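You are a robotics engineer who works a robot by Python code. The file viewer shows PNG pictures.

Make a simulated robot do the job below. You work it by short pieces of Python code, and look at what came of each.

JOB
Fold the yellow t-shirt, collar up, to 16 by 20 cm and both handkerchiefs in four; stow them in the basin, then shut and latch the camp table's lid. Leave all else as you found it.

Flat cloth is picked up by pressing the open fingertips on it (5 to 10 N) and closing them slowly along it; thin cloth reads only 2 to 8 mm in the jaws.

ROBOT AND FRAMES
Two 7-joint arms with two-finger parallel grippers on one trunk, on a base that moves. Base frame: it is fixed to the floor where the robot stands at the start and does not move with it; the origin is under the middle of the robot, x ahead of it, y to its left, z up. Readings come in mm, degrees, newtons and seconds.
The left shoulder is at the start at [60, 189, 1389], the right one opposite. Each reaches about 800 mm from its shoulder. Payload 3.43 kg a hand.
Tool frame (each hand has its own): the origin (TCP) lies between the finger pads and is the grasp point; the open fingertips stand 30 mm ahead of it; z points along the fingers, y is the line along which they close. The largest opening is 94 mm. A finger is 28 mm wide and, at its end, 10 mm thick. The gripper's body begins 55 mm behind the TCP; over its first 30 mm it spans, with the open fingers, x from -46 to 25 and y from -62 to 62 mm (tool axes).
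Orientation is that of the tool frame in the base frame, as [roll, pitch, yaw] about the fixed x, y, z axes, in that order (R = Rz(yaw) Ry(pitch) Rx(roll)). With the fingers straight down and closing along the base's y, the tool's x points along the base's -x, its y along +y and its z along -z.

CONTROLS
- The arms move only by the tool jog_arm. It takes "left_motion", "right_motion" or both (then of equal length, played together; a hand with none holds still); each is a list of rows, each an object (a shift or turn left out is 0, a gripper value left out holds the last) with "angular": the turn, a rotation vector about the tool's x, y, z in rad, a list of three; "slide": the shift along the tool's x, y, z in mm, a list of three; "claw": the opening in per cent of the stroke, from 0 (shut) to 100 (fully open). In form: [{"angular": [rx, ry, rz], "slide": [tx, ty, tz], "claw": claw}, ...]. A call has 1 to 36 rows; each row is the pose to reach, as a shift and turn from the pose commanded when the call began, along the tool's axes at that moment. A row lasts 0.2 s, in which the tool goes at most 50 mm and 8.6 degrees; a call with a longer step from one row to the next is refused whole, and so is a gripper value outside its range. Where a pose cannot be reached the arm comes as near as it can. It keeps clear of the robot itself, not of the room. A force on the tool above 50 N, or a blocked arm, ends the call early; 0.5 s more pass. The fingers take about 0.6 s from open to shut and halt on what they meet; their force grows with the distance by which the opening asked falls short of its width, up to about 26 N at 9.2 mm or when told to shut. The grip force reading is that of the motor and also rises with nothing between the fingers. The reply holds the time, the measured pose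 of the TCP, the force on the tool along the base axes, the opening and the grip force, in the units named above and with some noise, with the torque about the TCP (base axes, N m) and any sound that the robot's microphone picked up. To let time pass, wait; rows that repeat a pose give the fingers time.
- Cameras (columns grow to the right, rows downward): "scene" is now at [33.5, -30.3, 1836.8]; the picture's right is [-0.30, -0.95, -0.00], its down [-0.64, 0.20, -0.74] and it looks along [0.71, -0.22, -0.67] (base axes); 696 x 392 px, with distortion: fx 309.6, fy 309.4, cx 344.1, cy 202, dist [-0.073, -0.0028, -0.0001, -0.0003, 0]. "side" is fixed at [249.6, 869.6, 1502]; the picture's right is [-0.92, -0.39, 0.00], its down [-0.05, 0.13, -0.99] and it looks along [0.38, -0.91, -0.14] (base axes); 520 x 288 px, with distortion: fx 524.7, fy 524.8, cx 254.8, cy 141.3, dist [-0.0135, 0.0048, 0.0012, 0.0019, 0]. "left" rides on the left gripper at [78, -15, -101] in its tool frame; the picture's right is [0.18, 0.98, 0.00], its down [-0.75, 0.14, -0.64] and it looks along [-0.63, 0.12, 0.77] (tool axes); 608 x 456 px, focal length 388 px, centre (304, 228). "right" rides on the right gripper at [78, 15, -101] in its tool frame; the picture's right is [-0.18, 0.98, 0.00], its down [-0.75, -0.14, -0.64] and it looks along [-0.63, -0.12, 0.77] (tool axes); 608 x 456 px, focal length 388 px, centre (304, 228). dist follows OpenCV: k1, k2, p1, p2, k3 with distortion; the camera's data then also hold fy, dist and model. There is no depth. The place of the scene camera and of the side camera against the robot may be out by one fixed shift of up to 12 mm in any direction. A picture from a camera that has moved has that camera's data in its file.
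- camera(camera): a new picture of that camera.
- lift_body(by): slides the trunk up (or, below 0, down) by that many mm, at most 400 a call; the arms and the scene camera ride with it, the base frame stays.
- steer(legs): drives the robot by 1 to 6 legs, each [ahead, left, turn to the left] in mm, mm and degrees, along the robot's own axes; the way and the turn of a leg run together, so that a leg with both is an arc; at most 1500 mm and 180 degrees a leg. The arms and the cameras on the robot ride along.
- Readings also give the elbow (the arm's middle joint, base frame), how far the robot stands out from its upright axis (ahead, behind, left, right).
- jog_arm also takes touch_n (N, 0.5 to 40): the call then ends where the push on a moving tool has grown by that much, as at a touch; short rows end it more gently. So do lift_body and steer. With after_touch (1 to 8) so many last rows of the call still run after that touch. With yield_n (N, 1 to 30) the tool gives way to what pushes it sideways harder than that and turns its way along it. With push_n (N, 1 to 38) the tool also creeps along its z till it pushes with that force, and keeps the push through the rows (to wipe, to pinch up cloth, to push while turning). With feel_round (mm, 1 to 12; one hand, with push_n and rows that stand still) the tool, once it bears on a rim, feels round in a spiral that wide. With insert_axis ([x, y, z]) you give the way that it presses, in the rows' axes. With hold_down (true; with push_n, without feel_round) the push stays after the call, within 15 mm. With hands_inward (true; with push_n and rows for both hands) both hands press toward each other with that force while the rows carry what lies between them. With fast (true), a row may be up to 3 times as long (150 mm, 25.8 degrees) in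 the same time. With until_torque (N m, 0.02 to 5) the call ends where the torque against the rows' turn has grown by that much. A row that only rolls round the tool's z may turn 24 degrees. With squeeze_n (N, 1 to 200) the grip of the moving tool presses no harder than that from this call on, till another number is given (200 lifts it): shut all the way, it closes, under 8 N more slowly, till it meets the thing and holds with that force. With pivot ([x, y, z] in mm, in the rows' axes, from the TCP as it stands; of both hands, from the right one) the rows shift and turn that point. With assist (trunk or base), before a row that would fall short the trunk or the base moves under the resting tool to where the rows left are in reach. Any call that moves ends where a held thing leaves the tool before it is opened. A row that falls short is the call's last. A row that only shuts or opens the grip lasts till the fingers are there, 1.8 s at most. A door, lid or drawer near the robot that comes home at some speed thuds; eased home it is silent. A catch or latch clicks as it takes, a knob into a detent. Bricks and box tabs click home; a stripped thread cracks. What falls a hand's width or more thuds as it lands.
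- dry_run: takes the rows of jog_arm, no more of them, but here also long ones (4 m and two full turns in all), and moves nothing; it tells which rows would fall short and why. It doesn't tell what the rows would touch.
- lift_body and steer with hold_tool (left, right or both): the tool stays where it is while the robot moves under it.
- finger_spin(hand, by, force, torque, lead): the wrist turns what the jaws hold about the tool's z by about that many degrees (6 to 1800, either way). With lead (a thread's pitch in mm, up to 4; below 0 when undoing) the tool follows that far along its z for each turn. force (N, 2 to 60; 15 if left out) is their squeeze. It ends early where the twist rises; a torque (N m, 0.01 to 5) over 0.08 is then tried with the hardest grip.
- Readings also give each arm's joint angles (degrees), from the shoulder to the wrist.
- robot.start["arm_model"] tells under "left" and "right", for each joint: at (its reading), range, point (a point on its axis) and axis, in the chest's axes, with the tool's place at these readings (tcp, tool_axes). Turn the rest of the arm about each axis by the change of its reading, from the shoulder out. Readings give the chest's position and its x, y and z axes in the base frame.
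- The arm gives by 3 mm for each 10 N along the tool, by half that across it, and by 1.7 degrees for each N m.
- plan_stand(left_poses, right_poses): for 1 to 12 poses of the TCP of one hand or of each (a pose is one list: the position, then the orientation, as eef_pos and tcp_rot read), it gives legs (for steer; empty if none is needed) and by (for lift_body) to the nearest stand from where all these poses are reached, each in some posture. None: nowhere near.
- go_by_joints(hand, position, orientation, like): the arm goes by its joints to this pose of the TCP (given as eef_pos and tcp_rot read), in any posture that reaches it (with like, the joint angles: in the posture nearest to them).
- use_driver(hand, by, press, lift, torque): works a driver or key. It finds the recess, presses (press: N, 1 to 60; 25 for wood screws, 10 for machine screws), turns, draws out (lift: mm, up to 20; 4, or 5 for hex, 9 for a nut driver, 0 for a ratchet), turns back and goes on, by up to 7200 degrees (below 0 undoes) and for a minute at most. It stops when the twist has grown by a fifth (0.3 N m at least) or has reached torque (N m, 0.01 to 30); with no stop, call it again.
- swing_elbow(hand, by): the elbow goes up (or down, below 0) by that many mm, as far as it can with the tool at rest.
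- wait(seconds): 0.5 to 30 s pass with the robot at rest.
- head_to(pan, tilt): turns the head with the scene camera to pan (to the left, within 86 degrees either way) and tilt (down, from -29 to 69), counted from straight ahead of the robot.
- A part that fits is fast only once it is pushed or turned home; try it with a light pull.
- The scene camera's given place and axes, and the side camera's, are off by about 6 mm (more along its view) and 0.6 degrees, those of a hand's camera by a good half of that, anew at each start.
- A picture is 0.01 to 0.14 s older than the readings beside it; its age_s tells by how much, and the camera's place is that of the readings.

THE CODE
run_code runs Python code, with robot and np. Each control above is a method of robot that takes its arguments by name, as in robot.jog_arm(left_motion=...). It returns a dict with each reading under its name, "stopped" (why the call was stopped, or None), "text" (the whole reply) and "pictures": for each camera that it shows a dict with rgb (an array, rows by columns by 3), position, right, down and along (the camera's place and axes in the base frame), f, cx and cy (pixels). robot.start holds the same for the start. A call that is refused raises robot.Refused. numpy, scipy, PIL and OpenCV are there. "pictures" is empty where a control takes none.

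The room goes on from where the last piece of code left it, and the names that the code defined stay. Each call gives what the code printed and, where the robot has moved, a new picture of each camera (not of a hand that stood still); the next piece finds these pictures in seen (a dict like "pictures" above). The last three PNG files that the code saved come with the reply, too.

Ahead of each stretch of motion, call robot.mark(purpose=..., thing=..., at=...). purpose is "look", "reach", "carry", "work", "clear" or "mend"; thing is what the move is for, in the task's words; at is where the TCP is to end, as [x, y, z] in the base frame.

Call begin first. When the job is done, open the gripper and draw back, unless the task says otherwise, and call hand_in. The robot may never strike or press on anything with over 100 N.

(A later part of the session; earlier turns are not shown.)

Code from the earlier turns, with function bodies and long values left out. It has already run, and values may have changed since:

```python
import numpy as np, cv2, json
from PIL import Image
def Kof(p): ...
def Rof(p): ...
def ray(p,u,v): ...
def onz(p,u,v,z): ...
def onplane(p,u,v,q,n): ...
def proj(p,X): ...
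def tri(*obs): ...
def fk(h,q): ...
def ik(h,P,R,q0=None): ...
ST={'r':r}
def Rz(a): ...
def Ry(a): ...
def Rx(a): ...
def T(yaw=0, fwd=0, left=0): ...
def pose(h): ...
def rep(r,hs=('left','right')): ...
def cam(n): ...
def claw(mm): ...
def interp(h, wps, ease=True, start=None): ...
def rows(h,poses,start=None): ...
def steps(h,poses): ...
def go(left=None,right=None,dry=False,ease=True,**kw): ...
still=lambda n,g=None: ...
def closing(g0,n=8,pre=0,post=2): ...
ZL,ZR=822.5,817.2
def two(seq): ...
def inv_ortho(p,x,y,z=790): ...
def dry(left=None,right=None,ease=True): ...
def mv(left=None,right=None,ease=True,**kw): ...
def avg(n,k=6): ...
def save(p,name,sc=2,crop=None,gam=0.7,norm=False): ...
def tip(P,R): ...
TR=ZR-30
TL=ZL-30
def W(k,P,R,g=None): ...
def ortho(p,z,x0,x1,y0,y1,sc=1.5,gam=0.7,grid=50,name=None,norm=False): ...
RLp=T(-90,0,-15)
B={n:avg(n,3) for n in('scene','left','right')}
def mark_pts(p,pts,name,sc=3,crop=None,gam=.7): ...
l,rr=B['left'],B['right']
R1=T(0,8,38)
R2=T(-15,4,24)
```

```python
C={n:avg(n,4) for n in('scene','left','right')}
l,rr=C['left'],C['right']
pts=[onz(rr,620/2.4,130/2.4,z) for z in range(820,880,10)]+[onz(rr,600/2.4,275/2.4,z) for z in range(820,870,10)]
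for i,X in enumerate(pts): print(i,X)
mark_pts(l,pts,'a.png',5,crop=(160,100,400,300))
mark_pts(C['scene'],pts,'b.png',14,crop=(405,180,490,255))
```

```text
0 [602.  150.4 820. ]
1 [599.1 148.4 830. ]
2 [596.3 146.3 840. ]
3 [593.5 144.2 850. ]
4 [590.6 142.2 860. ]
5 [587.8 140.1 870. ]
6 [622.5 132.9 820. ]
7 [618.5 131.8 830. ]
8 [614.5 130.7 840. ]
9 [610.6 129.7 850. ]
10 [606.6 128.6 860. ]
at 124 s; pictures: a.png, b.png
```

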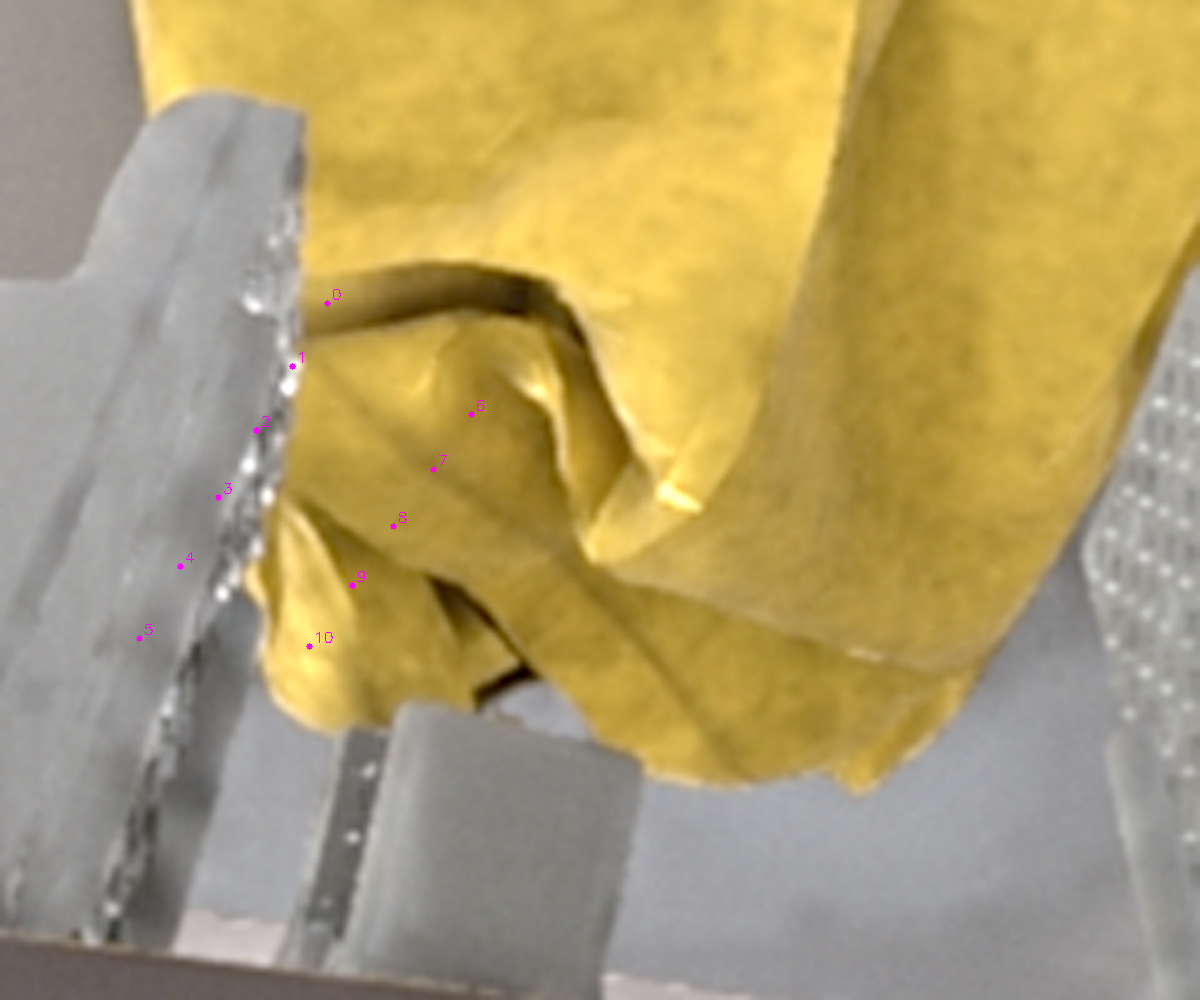

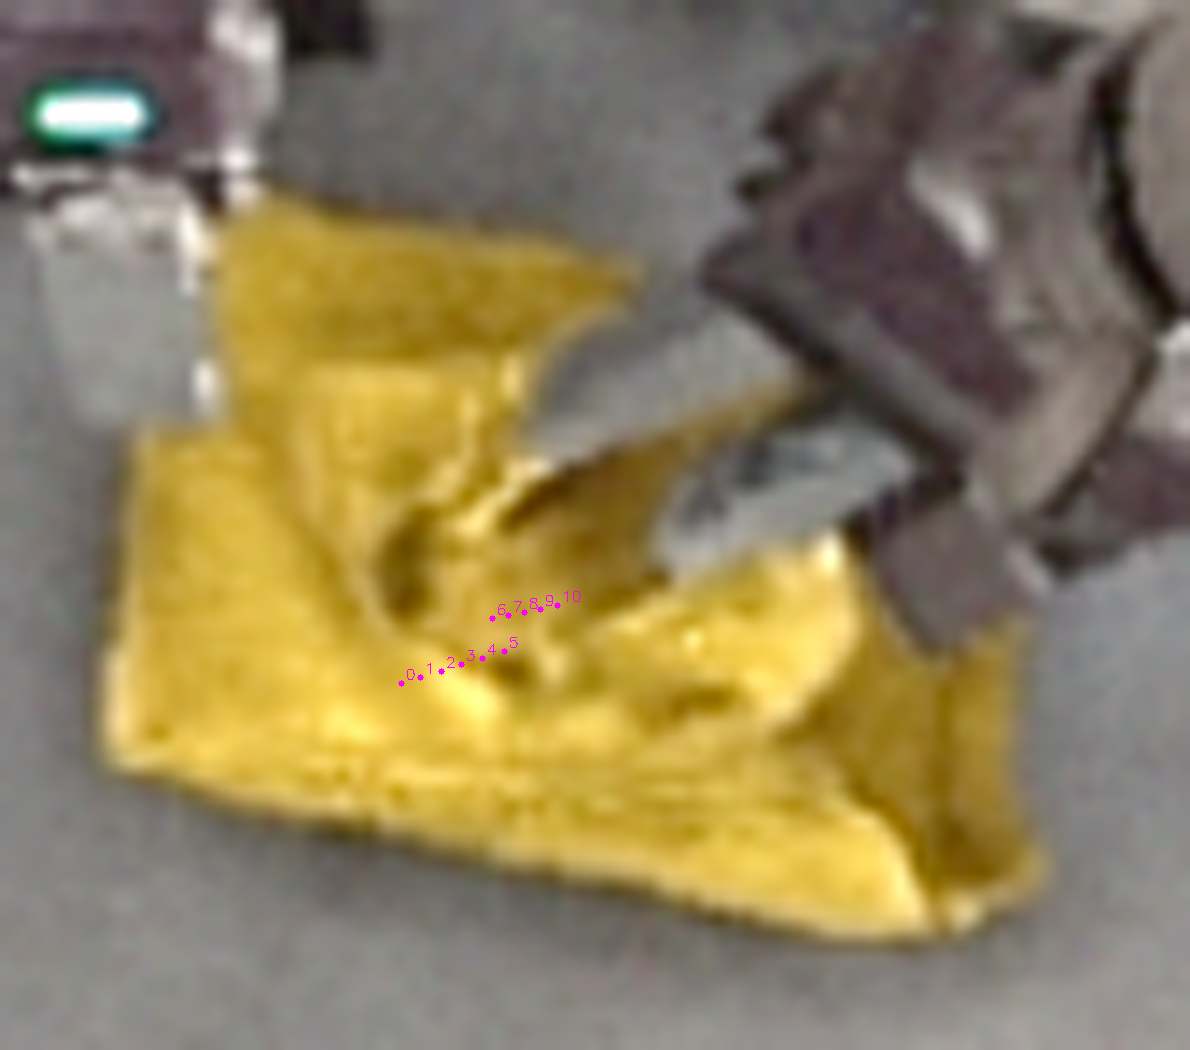

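```python
R3=T(-35,6,14)
r=mv(None,[W(5,[603,135,856],R3,30),W(9,[604,141,824],R3,30)])
save(avg('right',2),'a.png',2.4,gam=.6)
r=rep(robot.jog_arm(right_motion=[{'slide':[0,0,0],'claw':claw(12)},{'slide':[0,0,0],'claw':0}],squeeze_n=12),['right'])
save(avg('right',2),'b.png',2.4,gam=.6);save(avg('left',2),'c.png',2.4,gam=.7)
```

```text
t 126.5 stopped None base [141.6, 289.1, 0.1] chestz 1236.4
  right [601.6, 134.0, 853.2] [165.1, -3.3, 144.6] F [-0.1, -0.3, 0.1] gap 29.4 0.0 q [2.1, 49.5, 40.0, 76.7, 60.9, 16.3, -25.5]
  >> right joints allow a turn about the tool's z of: [220.0, -180.0]
t 128.1 stopped None base [141.6, 289.1, 0.1] chestz 1236.4
  right [601.7, 133.8, 853.7] [165.4, -3.5, 144.4] F [0.0, -0.3, 0.1] gap 3.4 23.1 q [2.1, 49.8, 39.1, 77.3, 60.0, 16.3, -24.4]
  >> right joints allow a turn about the tool's z of: [220.0, -180.0]
at 129 s; pictures: scene, right, side, a.png, b.png, c.png
```

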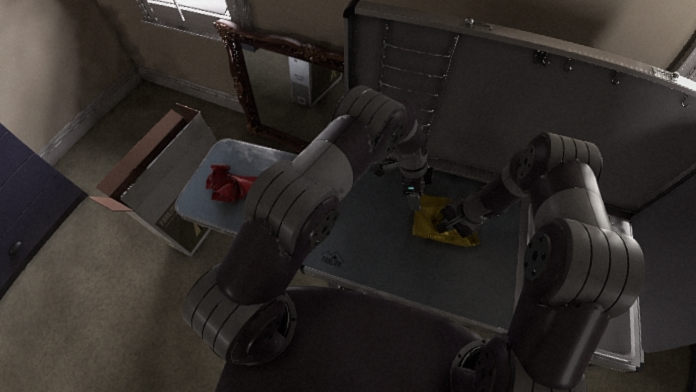

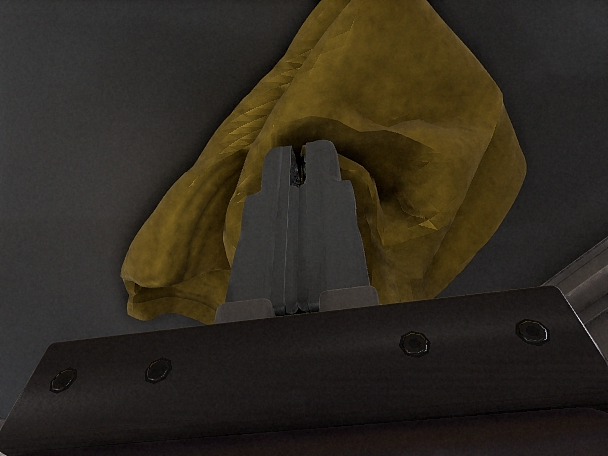

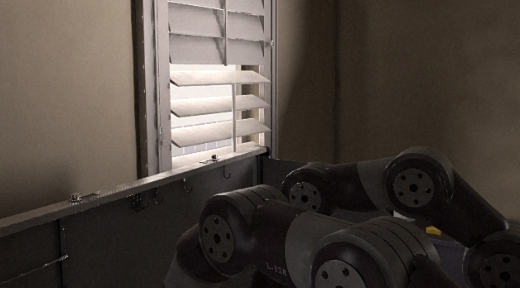

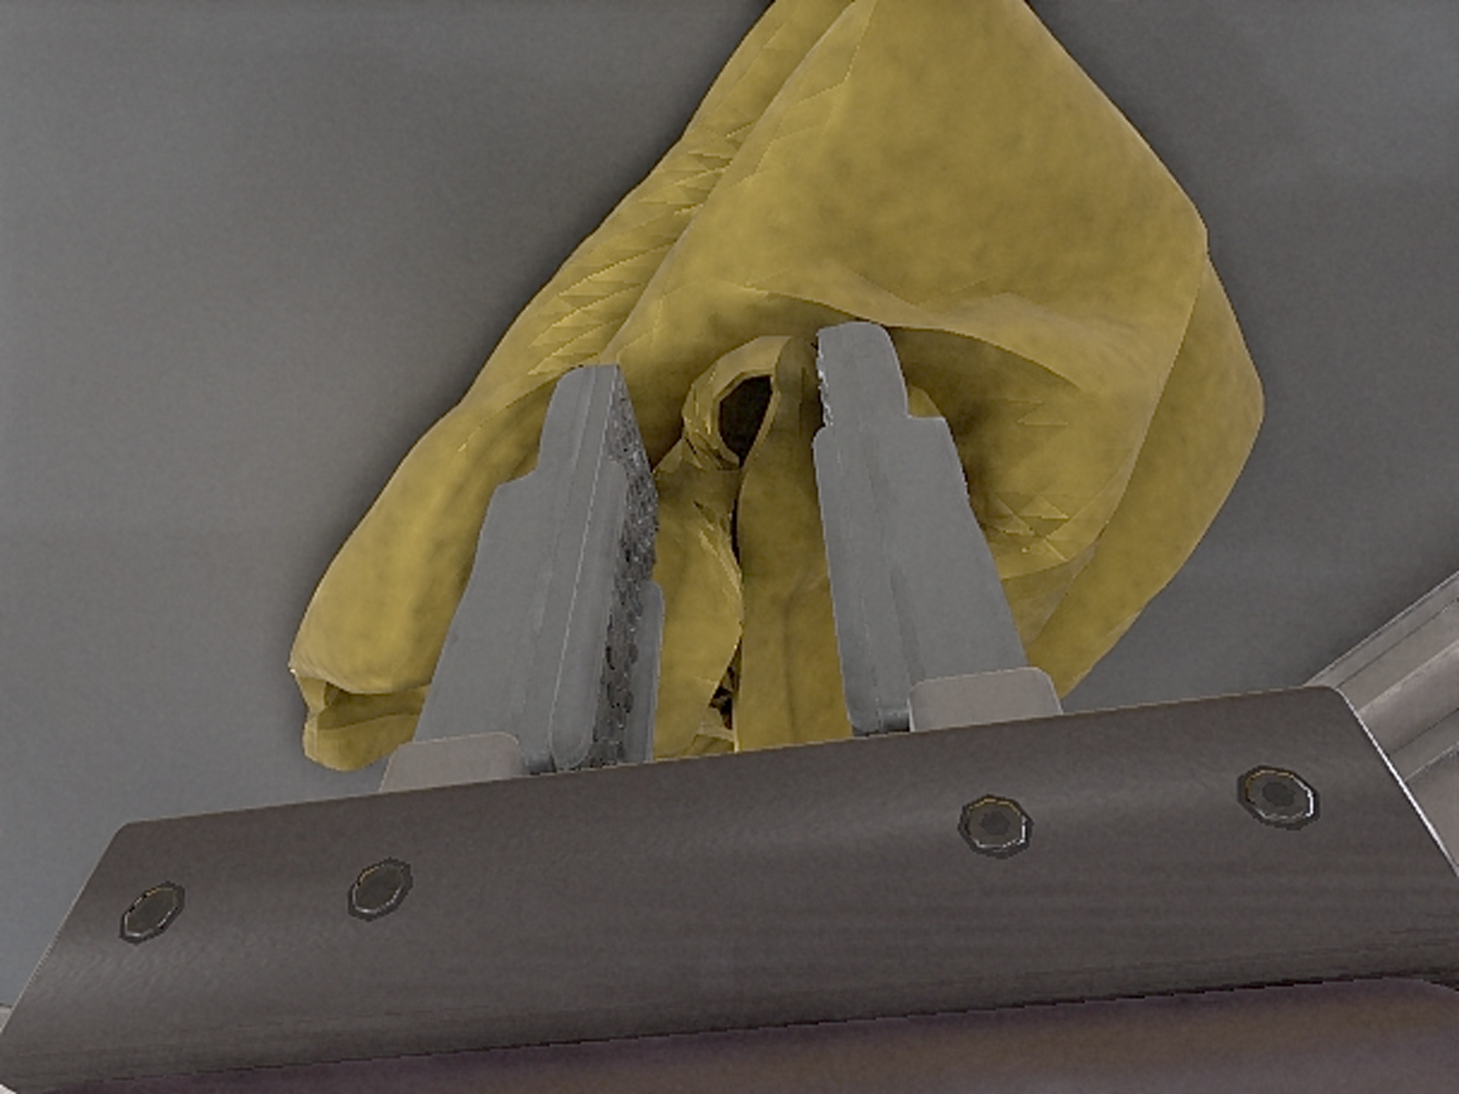

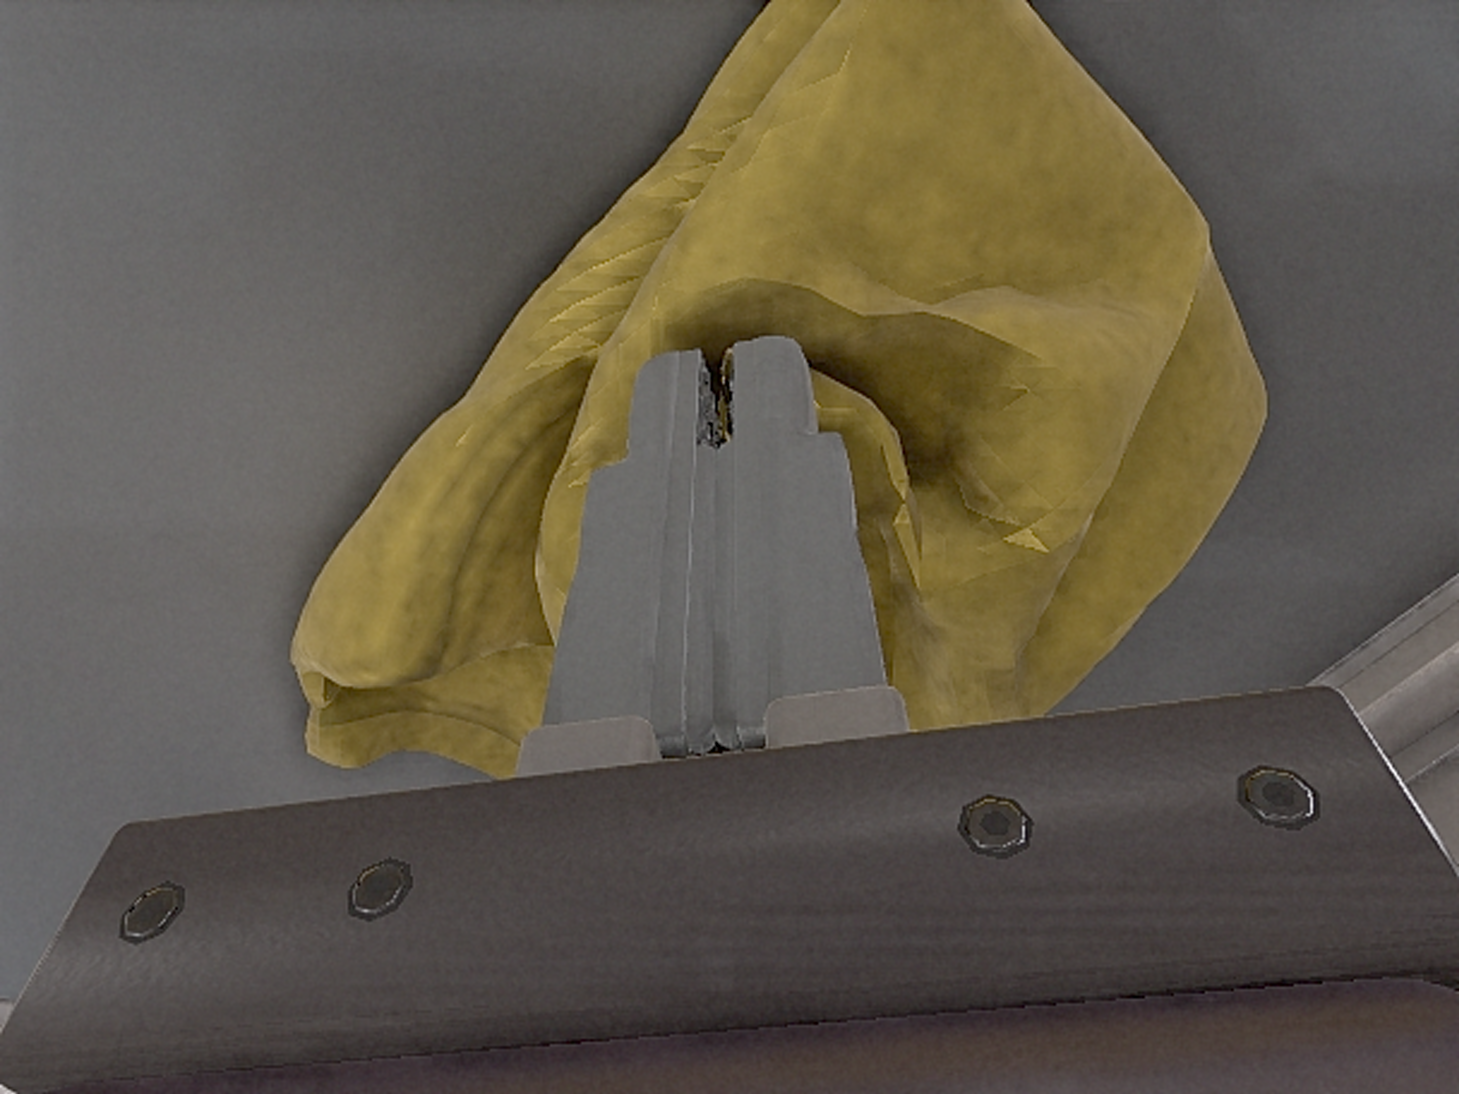

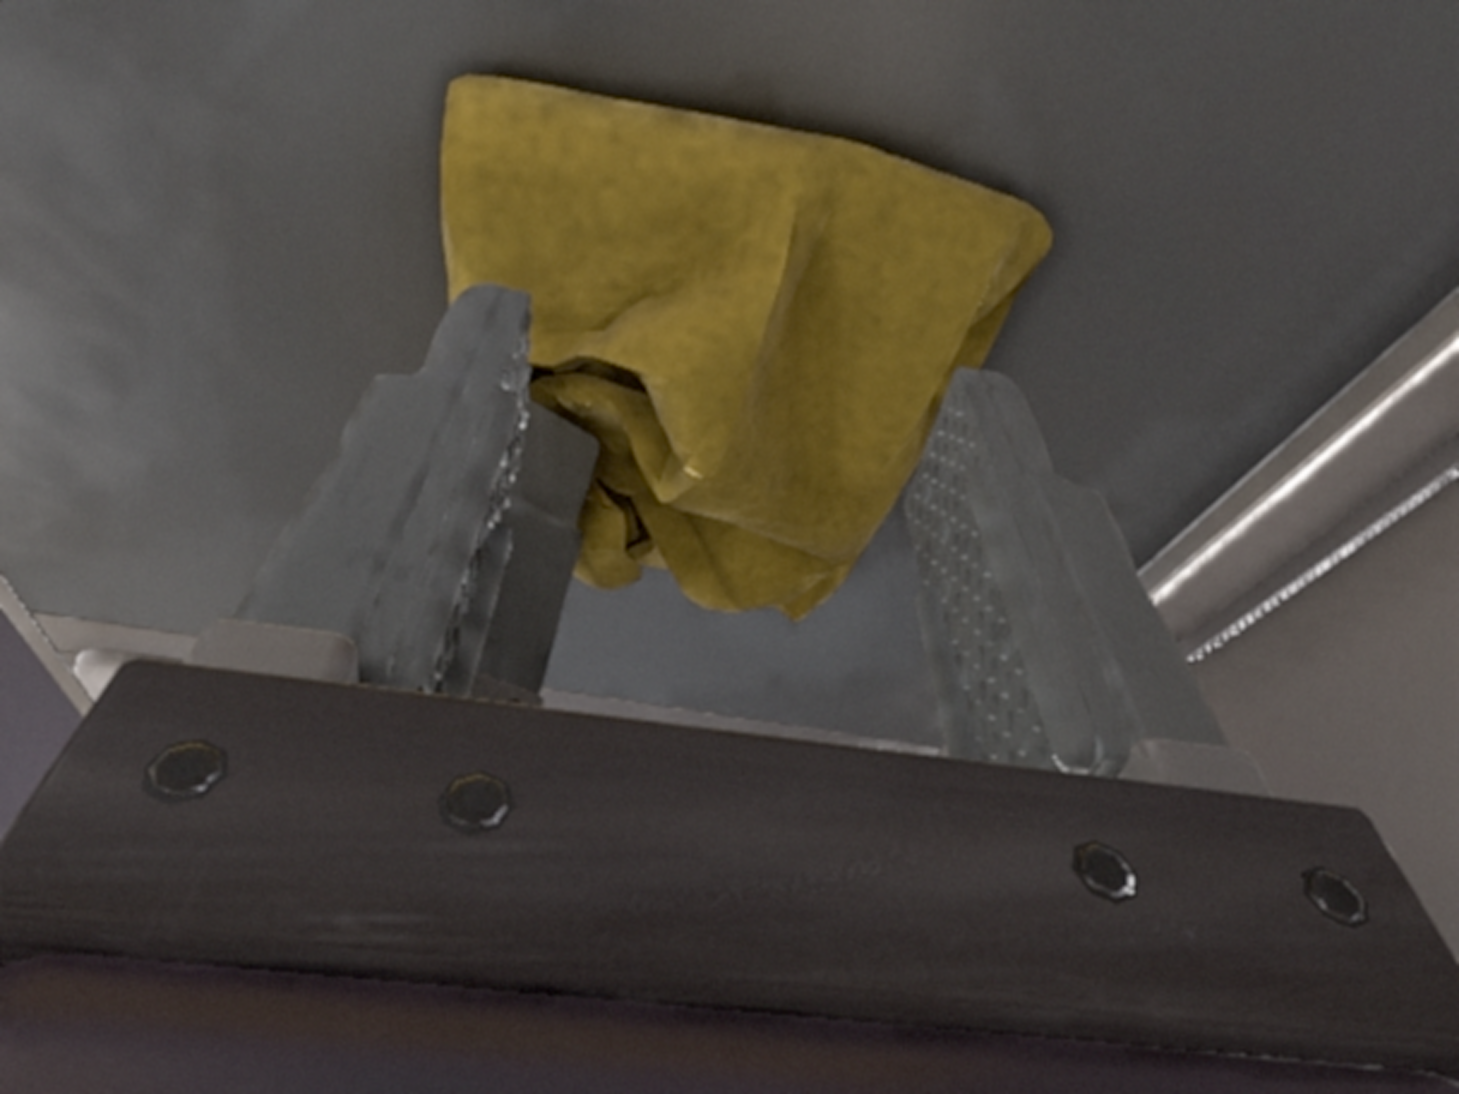

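```python
robot.mark(purpose="mend",thing="yellow t-shirt: draw the hem half flat",at=[592,50,850])
r=mv([W(4,[643,222,TL+85],RLp,66),W(10,[640,206,TL+14],RLp,66)],[W(5,[598,122,848],T(-22,7,24),0),W(10,[594,104,845],T(-10,8,33),0)])
r=rep(robot.jog_arm(left_motion=still(6),push_n=4,hold_down=True),['left'])
save(avg('right',2),'a.png',2.4,gam=.6)
r=mv(None,[W(8,[590,72,828],T(0,8,40),0)])
save(avg('right',2),'b.png',2.4,gam=.6);save(avg('left',2),'c.png',2.4,gam=.7)
```

```text
t 131.5 stopped None base [141.6, 289.1, 0.1] chestz 1236.4
  left [639.6, 213.3, 835.6] [180.0, 14.9, 90.0] F [0.0, 0.6, 0.6] gap 64.5 0.0 q [-25.6, 74.3, 15.5, 58.2, 29.2, 28.5, -89.8]
  right [589.5, 88.5, 869.4] [146.1, 1.5, 167.2] F [0.1, -0.3, -0.2] gap 3.7 11.9 q [18.6, 45.4, 53.4, 64.2, 63.9, 38.4, -64.9]
  >> left joints allow a turn about the tool's z of: [80.0, -260.0]
  >> right joints allow a turn about the tool's z of: [250.0, -120.0]
t 133.0 stopped None base [141.6, 289.1, 0.1] chestz 1236.4
  left [639.6, 213.0, 832.2] [180.0, 14.9, 90.0] F [-0.4, 0.1, 1.6] gap 64.5 0.0 q [-25.6, 75.0, 15.3, 57.6, 29.2, 28.6, -89.7]
  >> left joints allow a turn about the tool's z of: [90.0, -260.0]
t 135.1 stopped None base [141.6, 289.1, 0.1] chestz 1236.4
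  right [586.8, 53.1, 850.4] [139.7, 5.9, 175.0] F [0.6, 0.2, -0.1] gap 3.7 12.4 q [26.2, 55.7, 49.7, 55.2, 57.4, 48.5, -73.7]
  >> right joints allow a turn about the tool's z of: [250.0, -110.0]
at 135 s; pictures: scene, right, left, side, a.png, b.png, c.png
```

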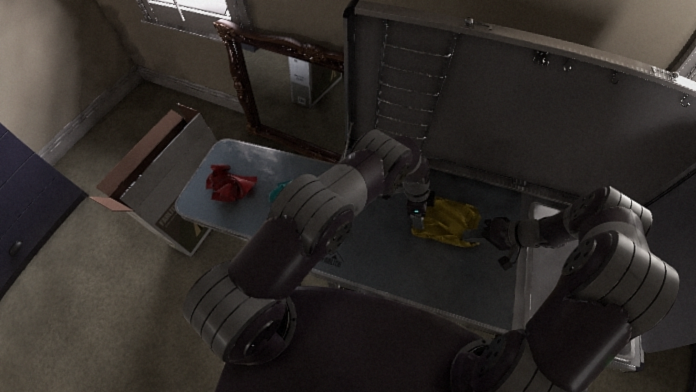

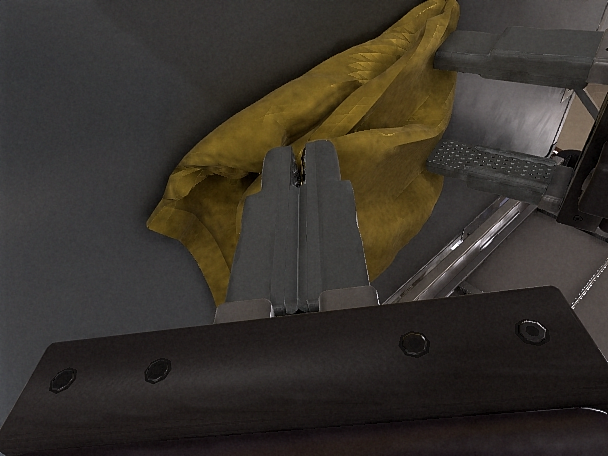

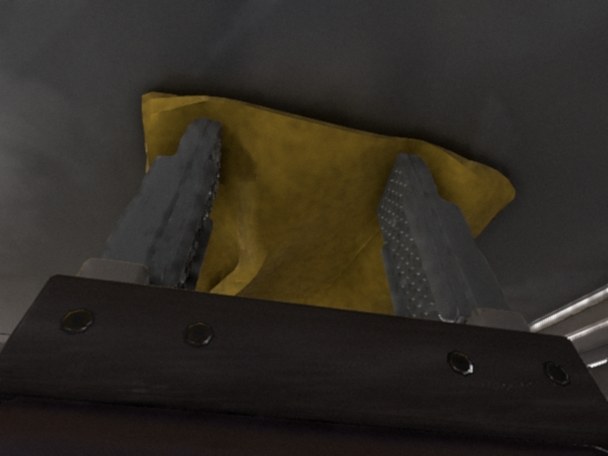

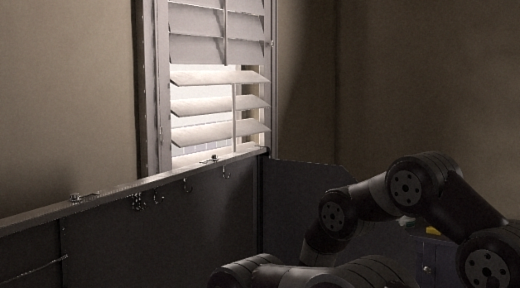

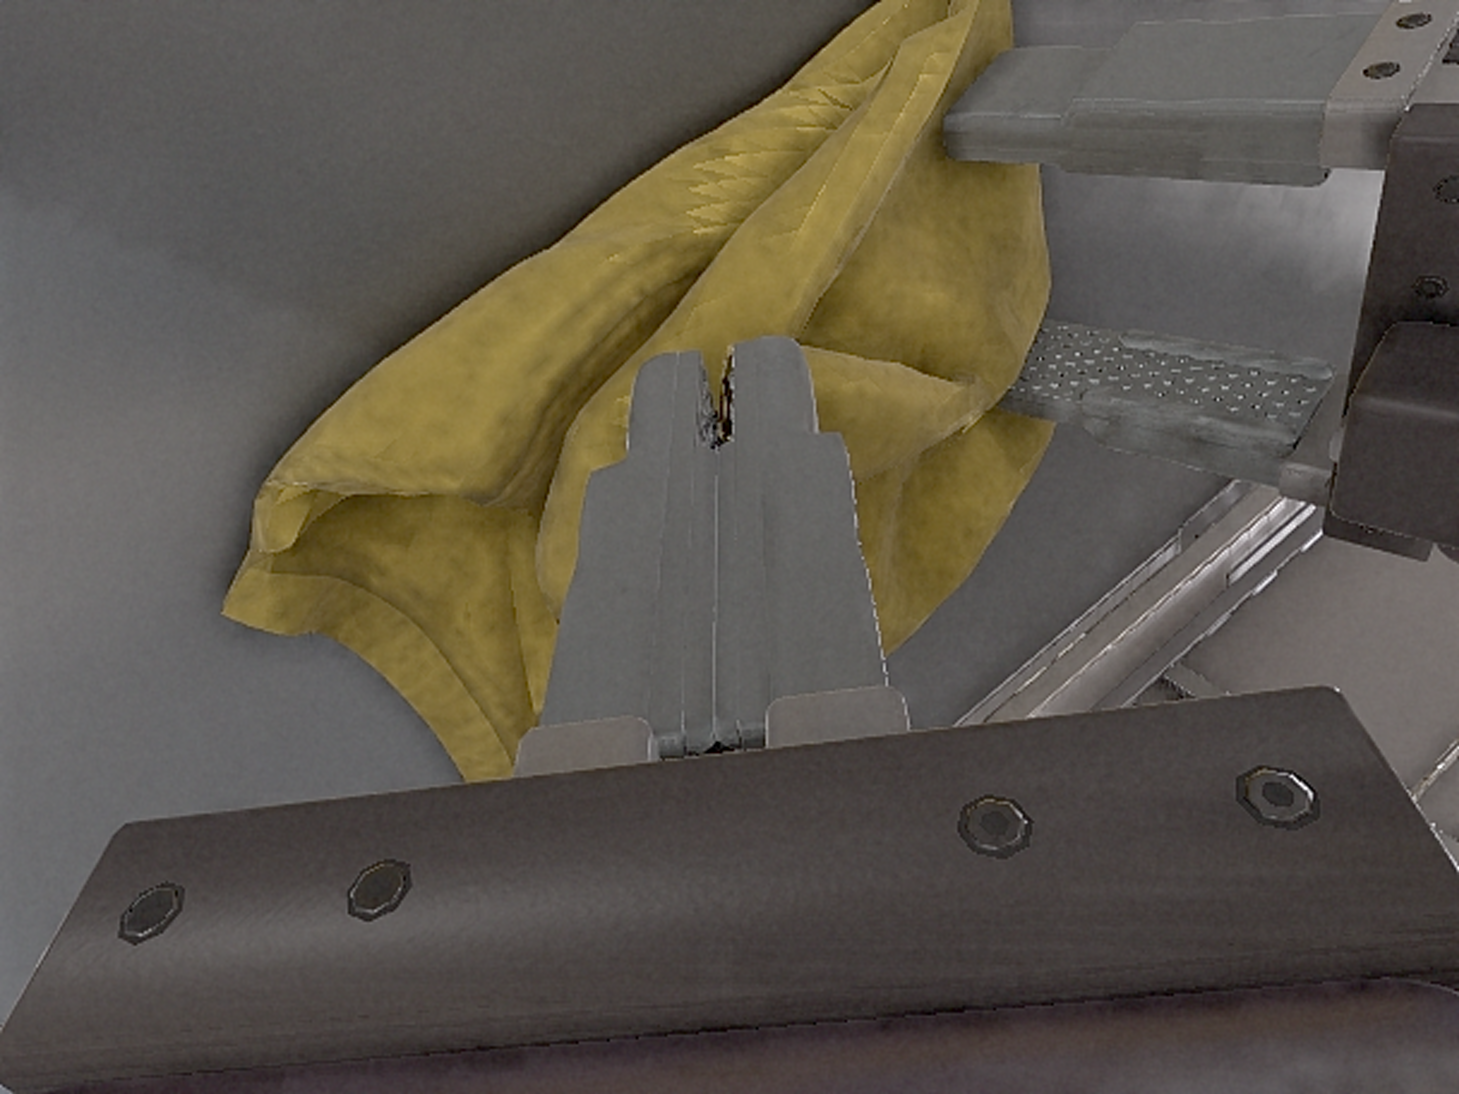

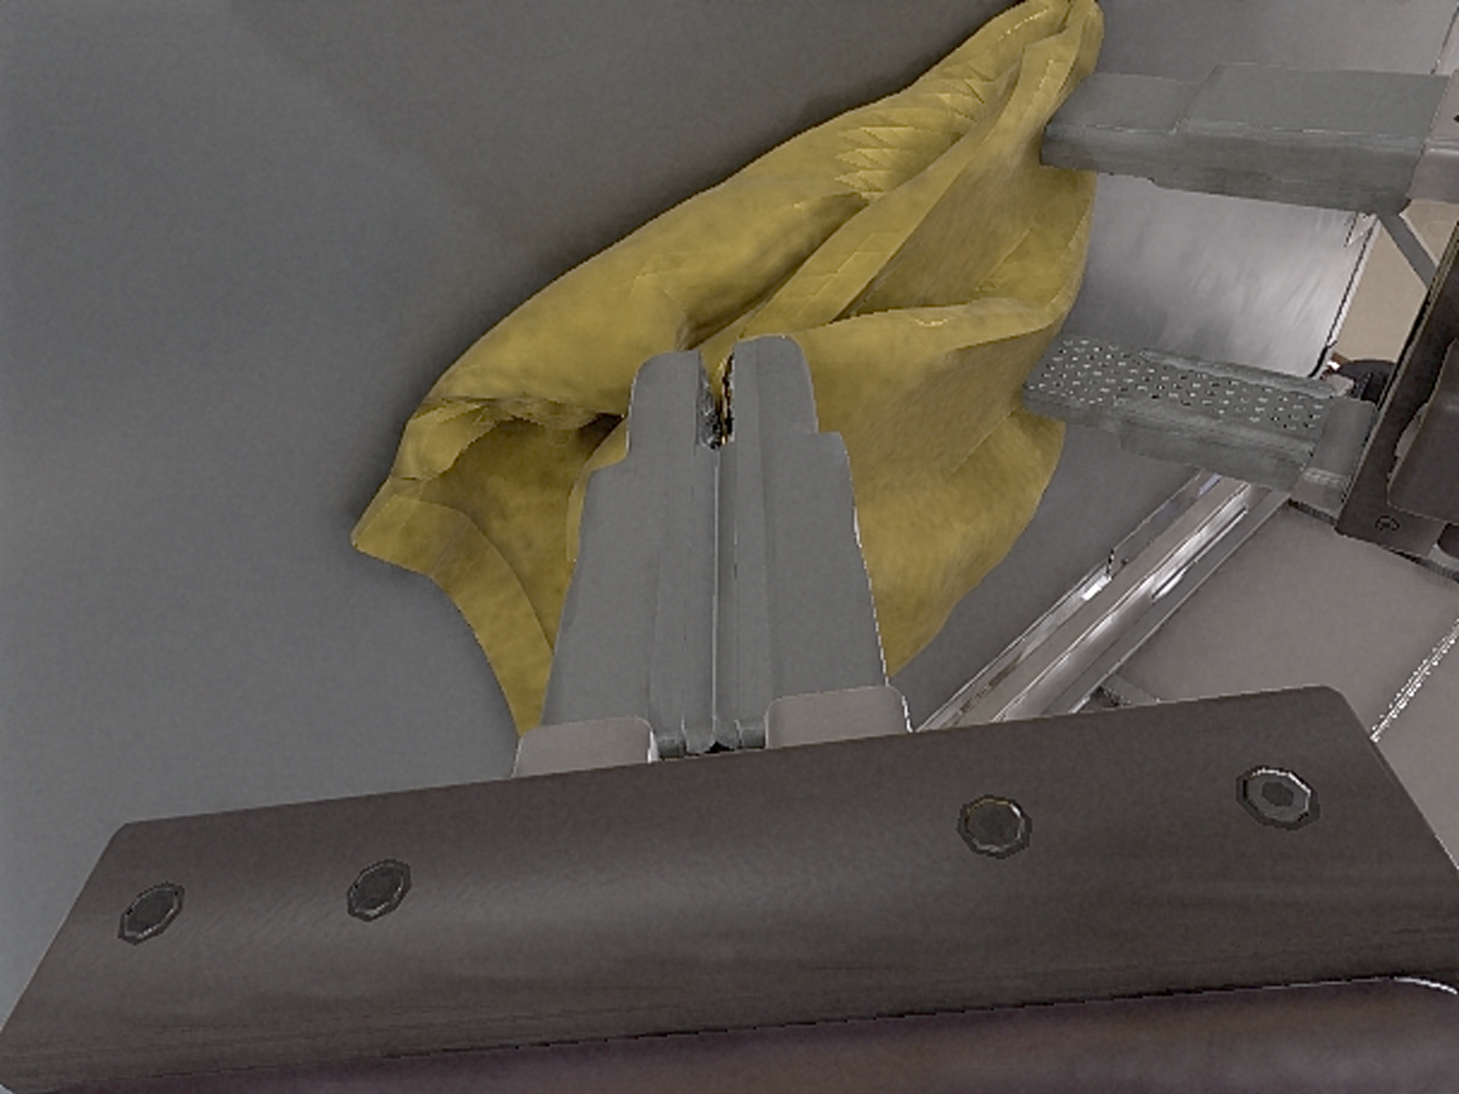

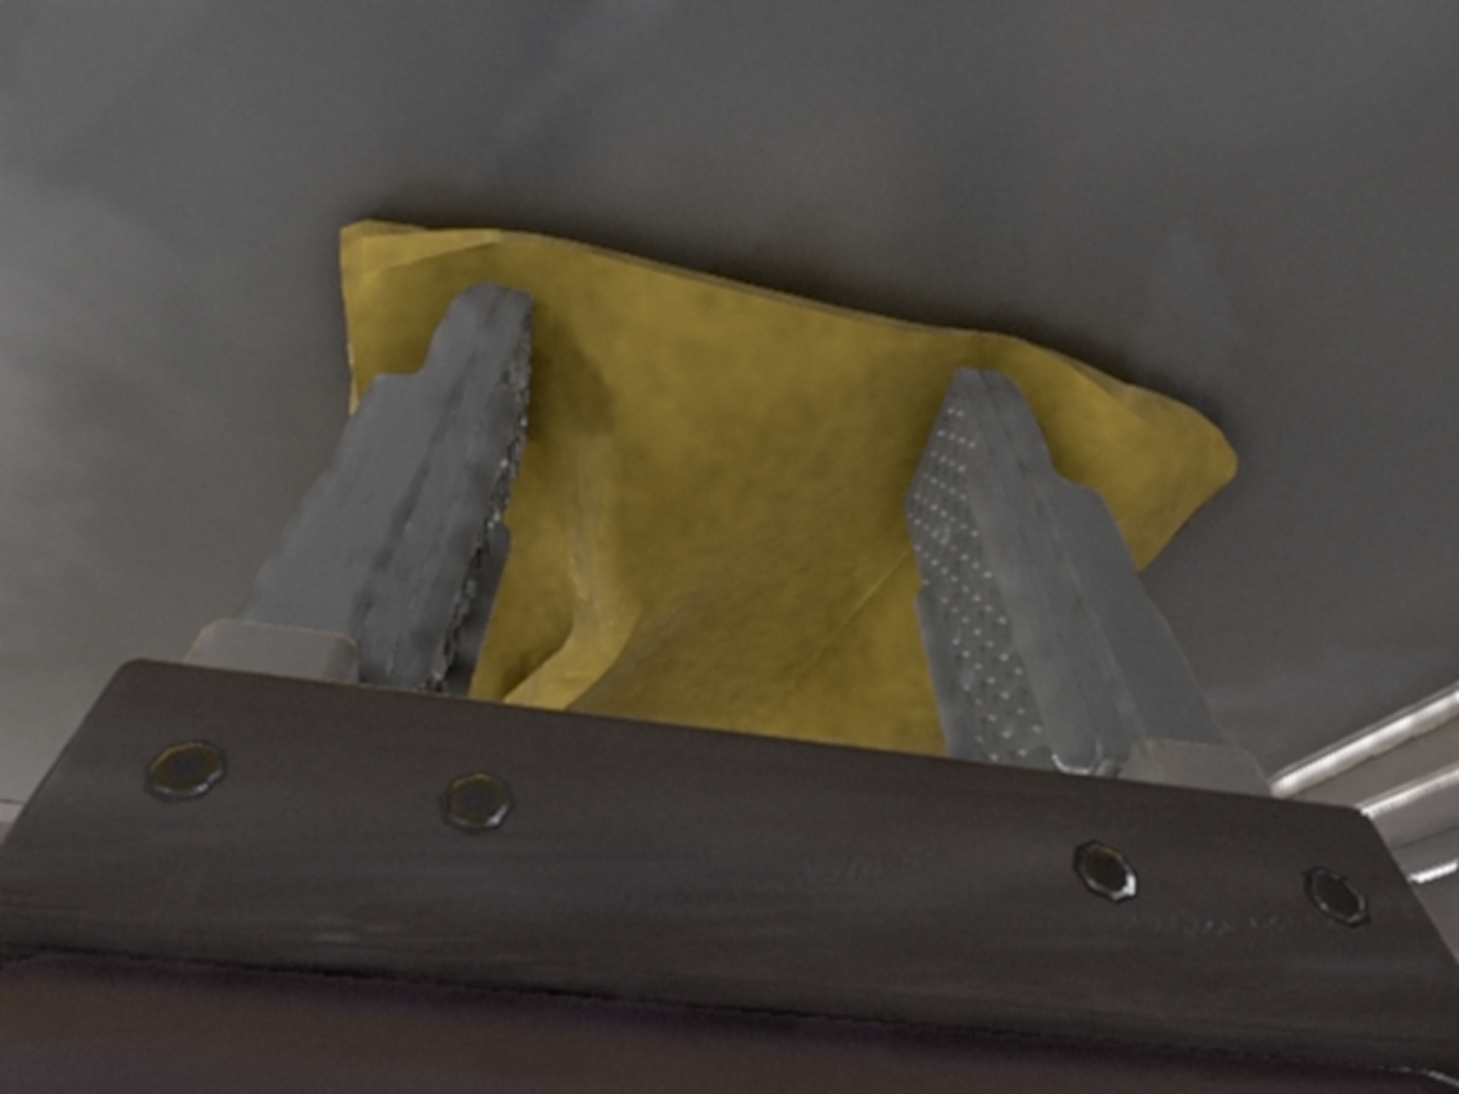

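```python
print(ST['r']['left_wrist_force'],ST['r']['left_eef_pos'])
p=avg('scene',8)
ortho(p,810,520,780,-40,280,4,name='a.png',gam=.9,grid=20,norm=True)
```

```text
[-0.4, 0.5, 2.6] [640.0, 211.6, 830.2]
at 135 s; pictures: a.png
```

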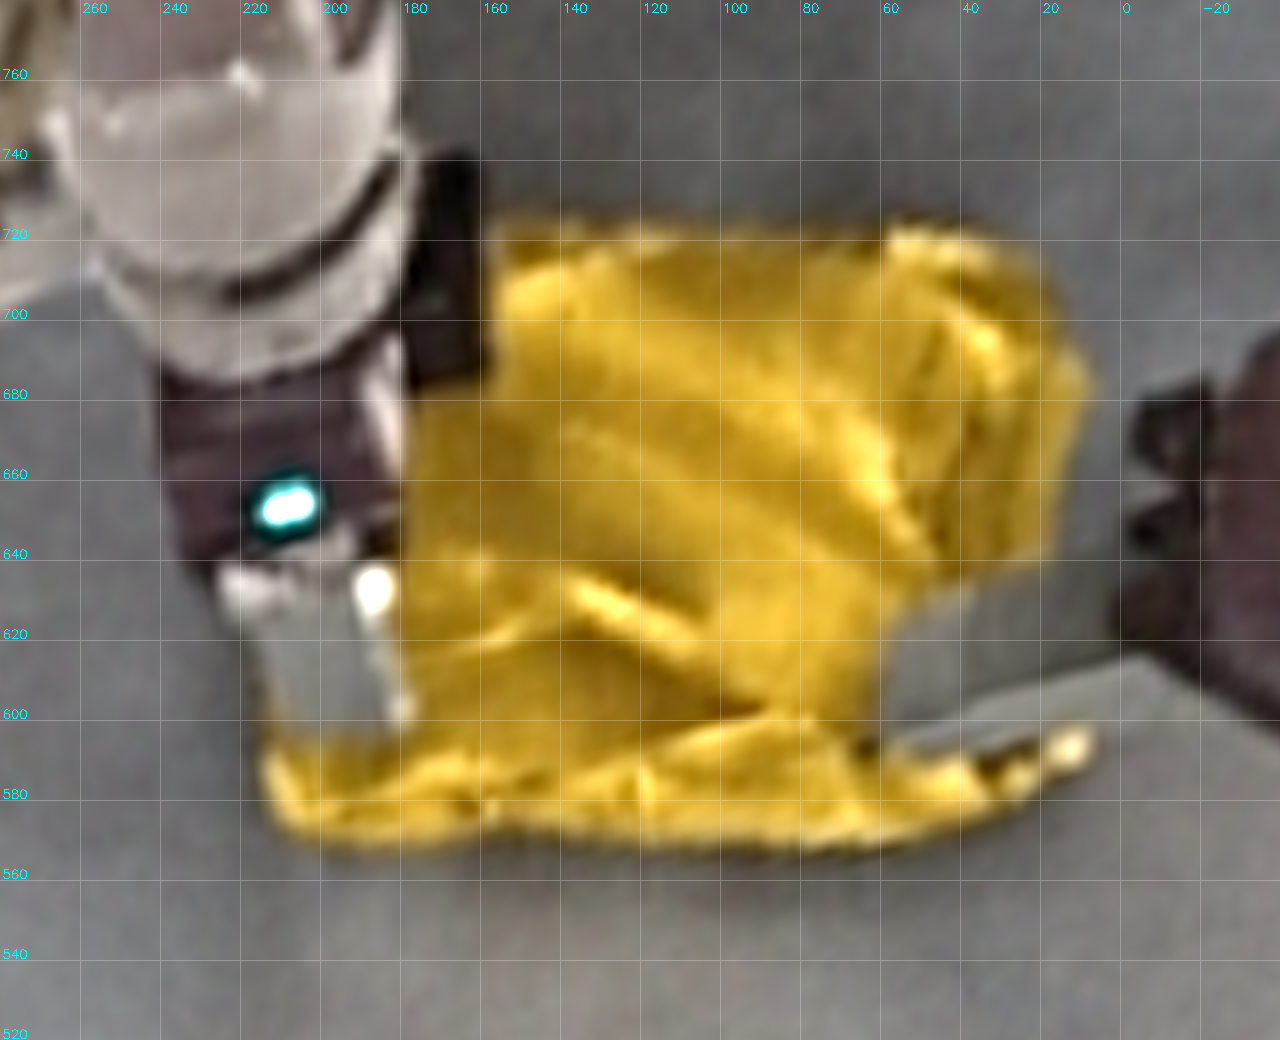

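```python
R4=T(0,8,40)
r=mv(None,[W(5,[585,57,820],R4,0)],touch_n=2)
P,R=pose('right');tp=P+30*R[:,2]
r=mv(None,[W(3,tp+[0,-2,1],R4,16),W(7,tp+[0,-30,22],R4,22),W(14,[640,10,900],T(30,4,22),30)])
save(avg('right',2),'b.png',2.4,gam=.6)
p=avg('scene',8)
ortho(p,810,520,780,-40,280,4,name='a.png',gam=.9,grid=20,norm=True)
```

```text
t 136.6 stopped None base [141.6, 289.1, 0.1] chestz 1236.4
  right [580.6, 38.0, 843.3] [139.8, 6.4, 175.0] F [0.3, 0.8, 0.1] gap 3.7 11.8 q [28.6, 57.2, 49.4, 54.1, 56.1, 48.9, -75.1]
  >> right joints allow a turn about the tool's z of: [250.0, -100.0]
t 139.9 stopped None base [141.6, 289.1, 0.1] chestz 1236.4
  right [637.9, -2.2, 927.3] [162.1, 14.0, -153.1] F [0.0, -0.3, -0.1] gap 30.4 0.0 q [22.8, 45.2, 43.2, 56.1, 31.7, 45.3, -76.5]
  >> right joints allow a turn about the tool's z of: [250.0, -100.0]
at 140 s; pictures: scene, right, left, side, b.png, a.png
```

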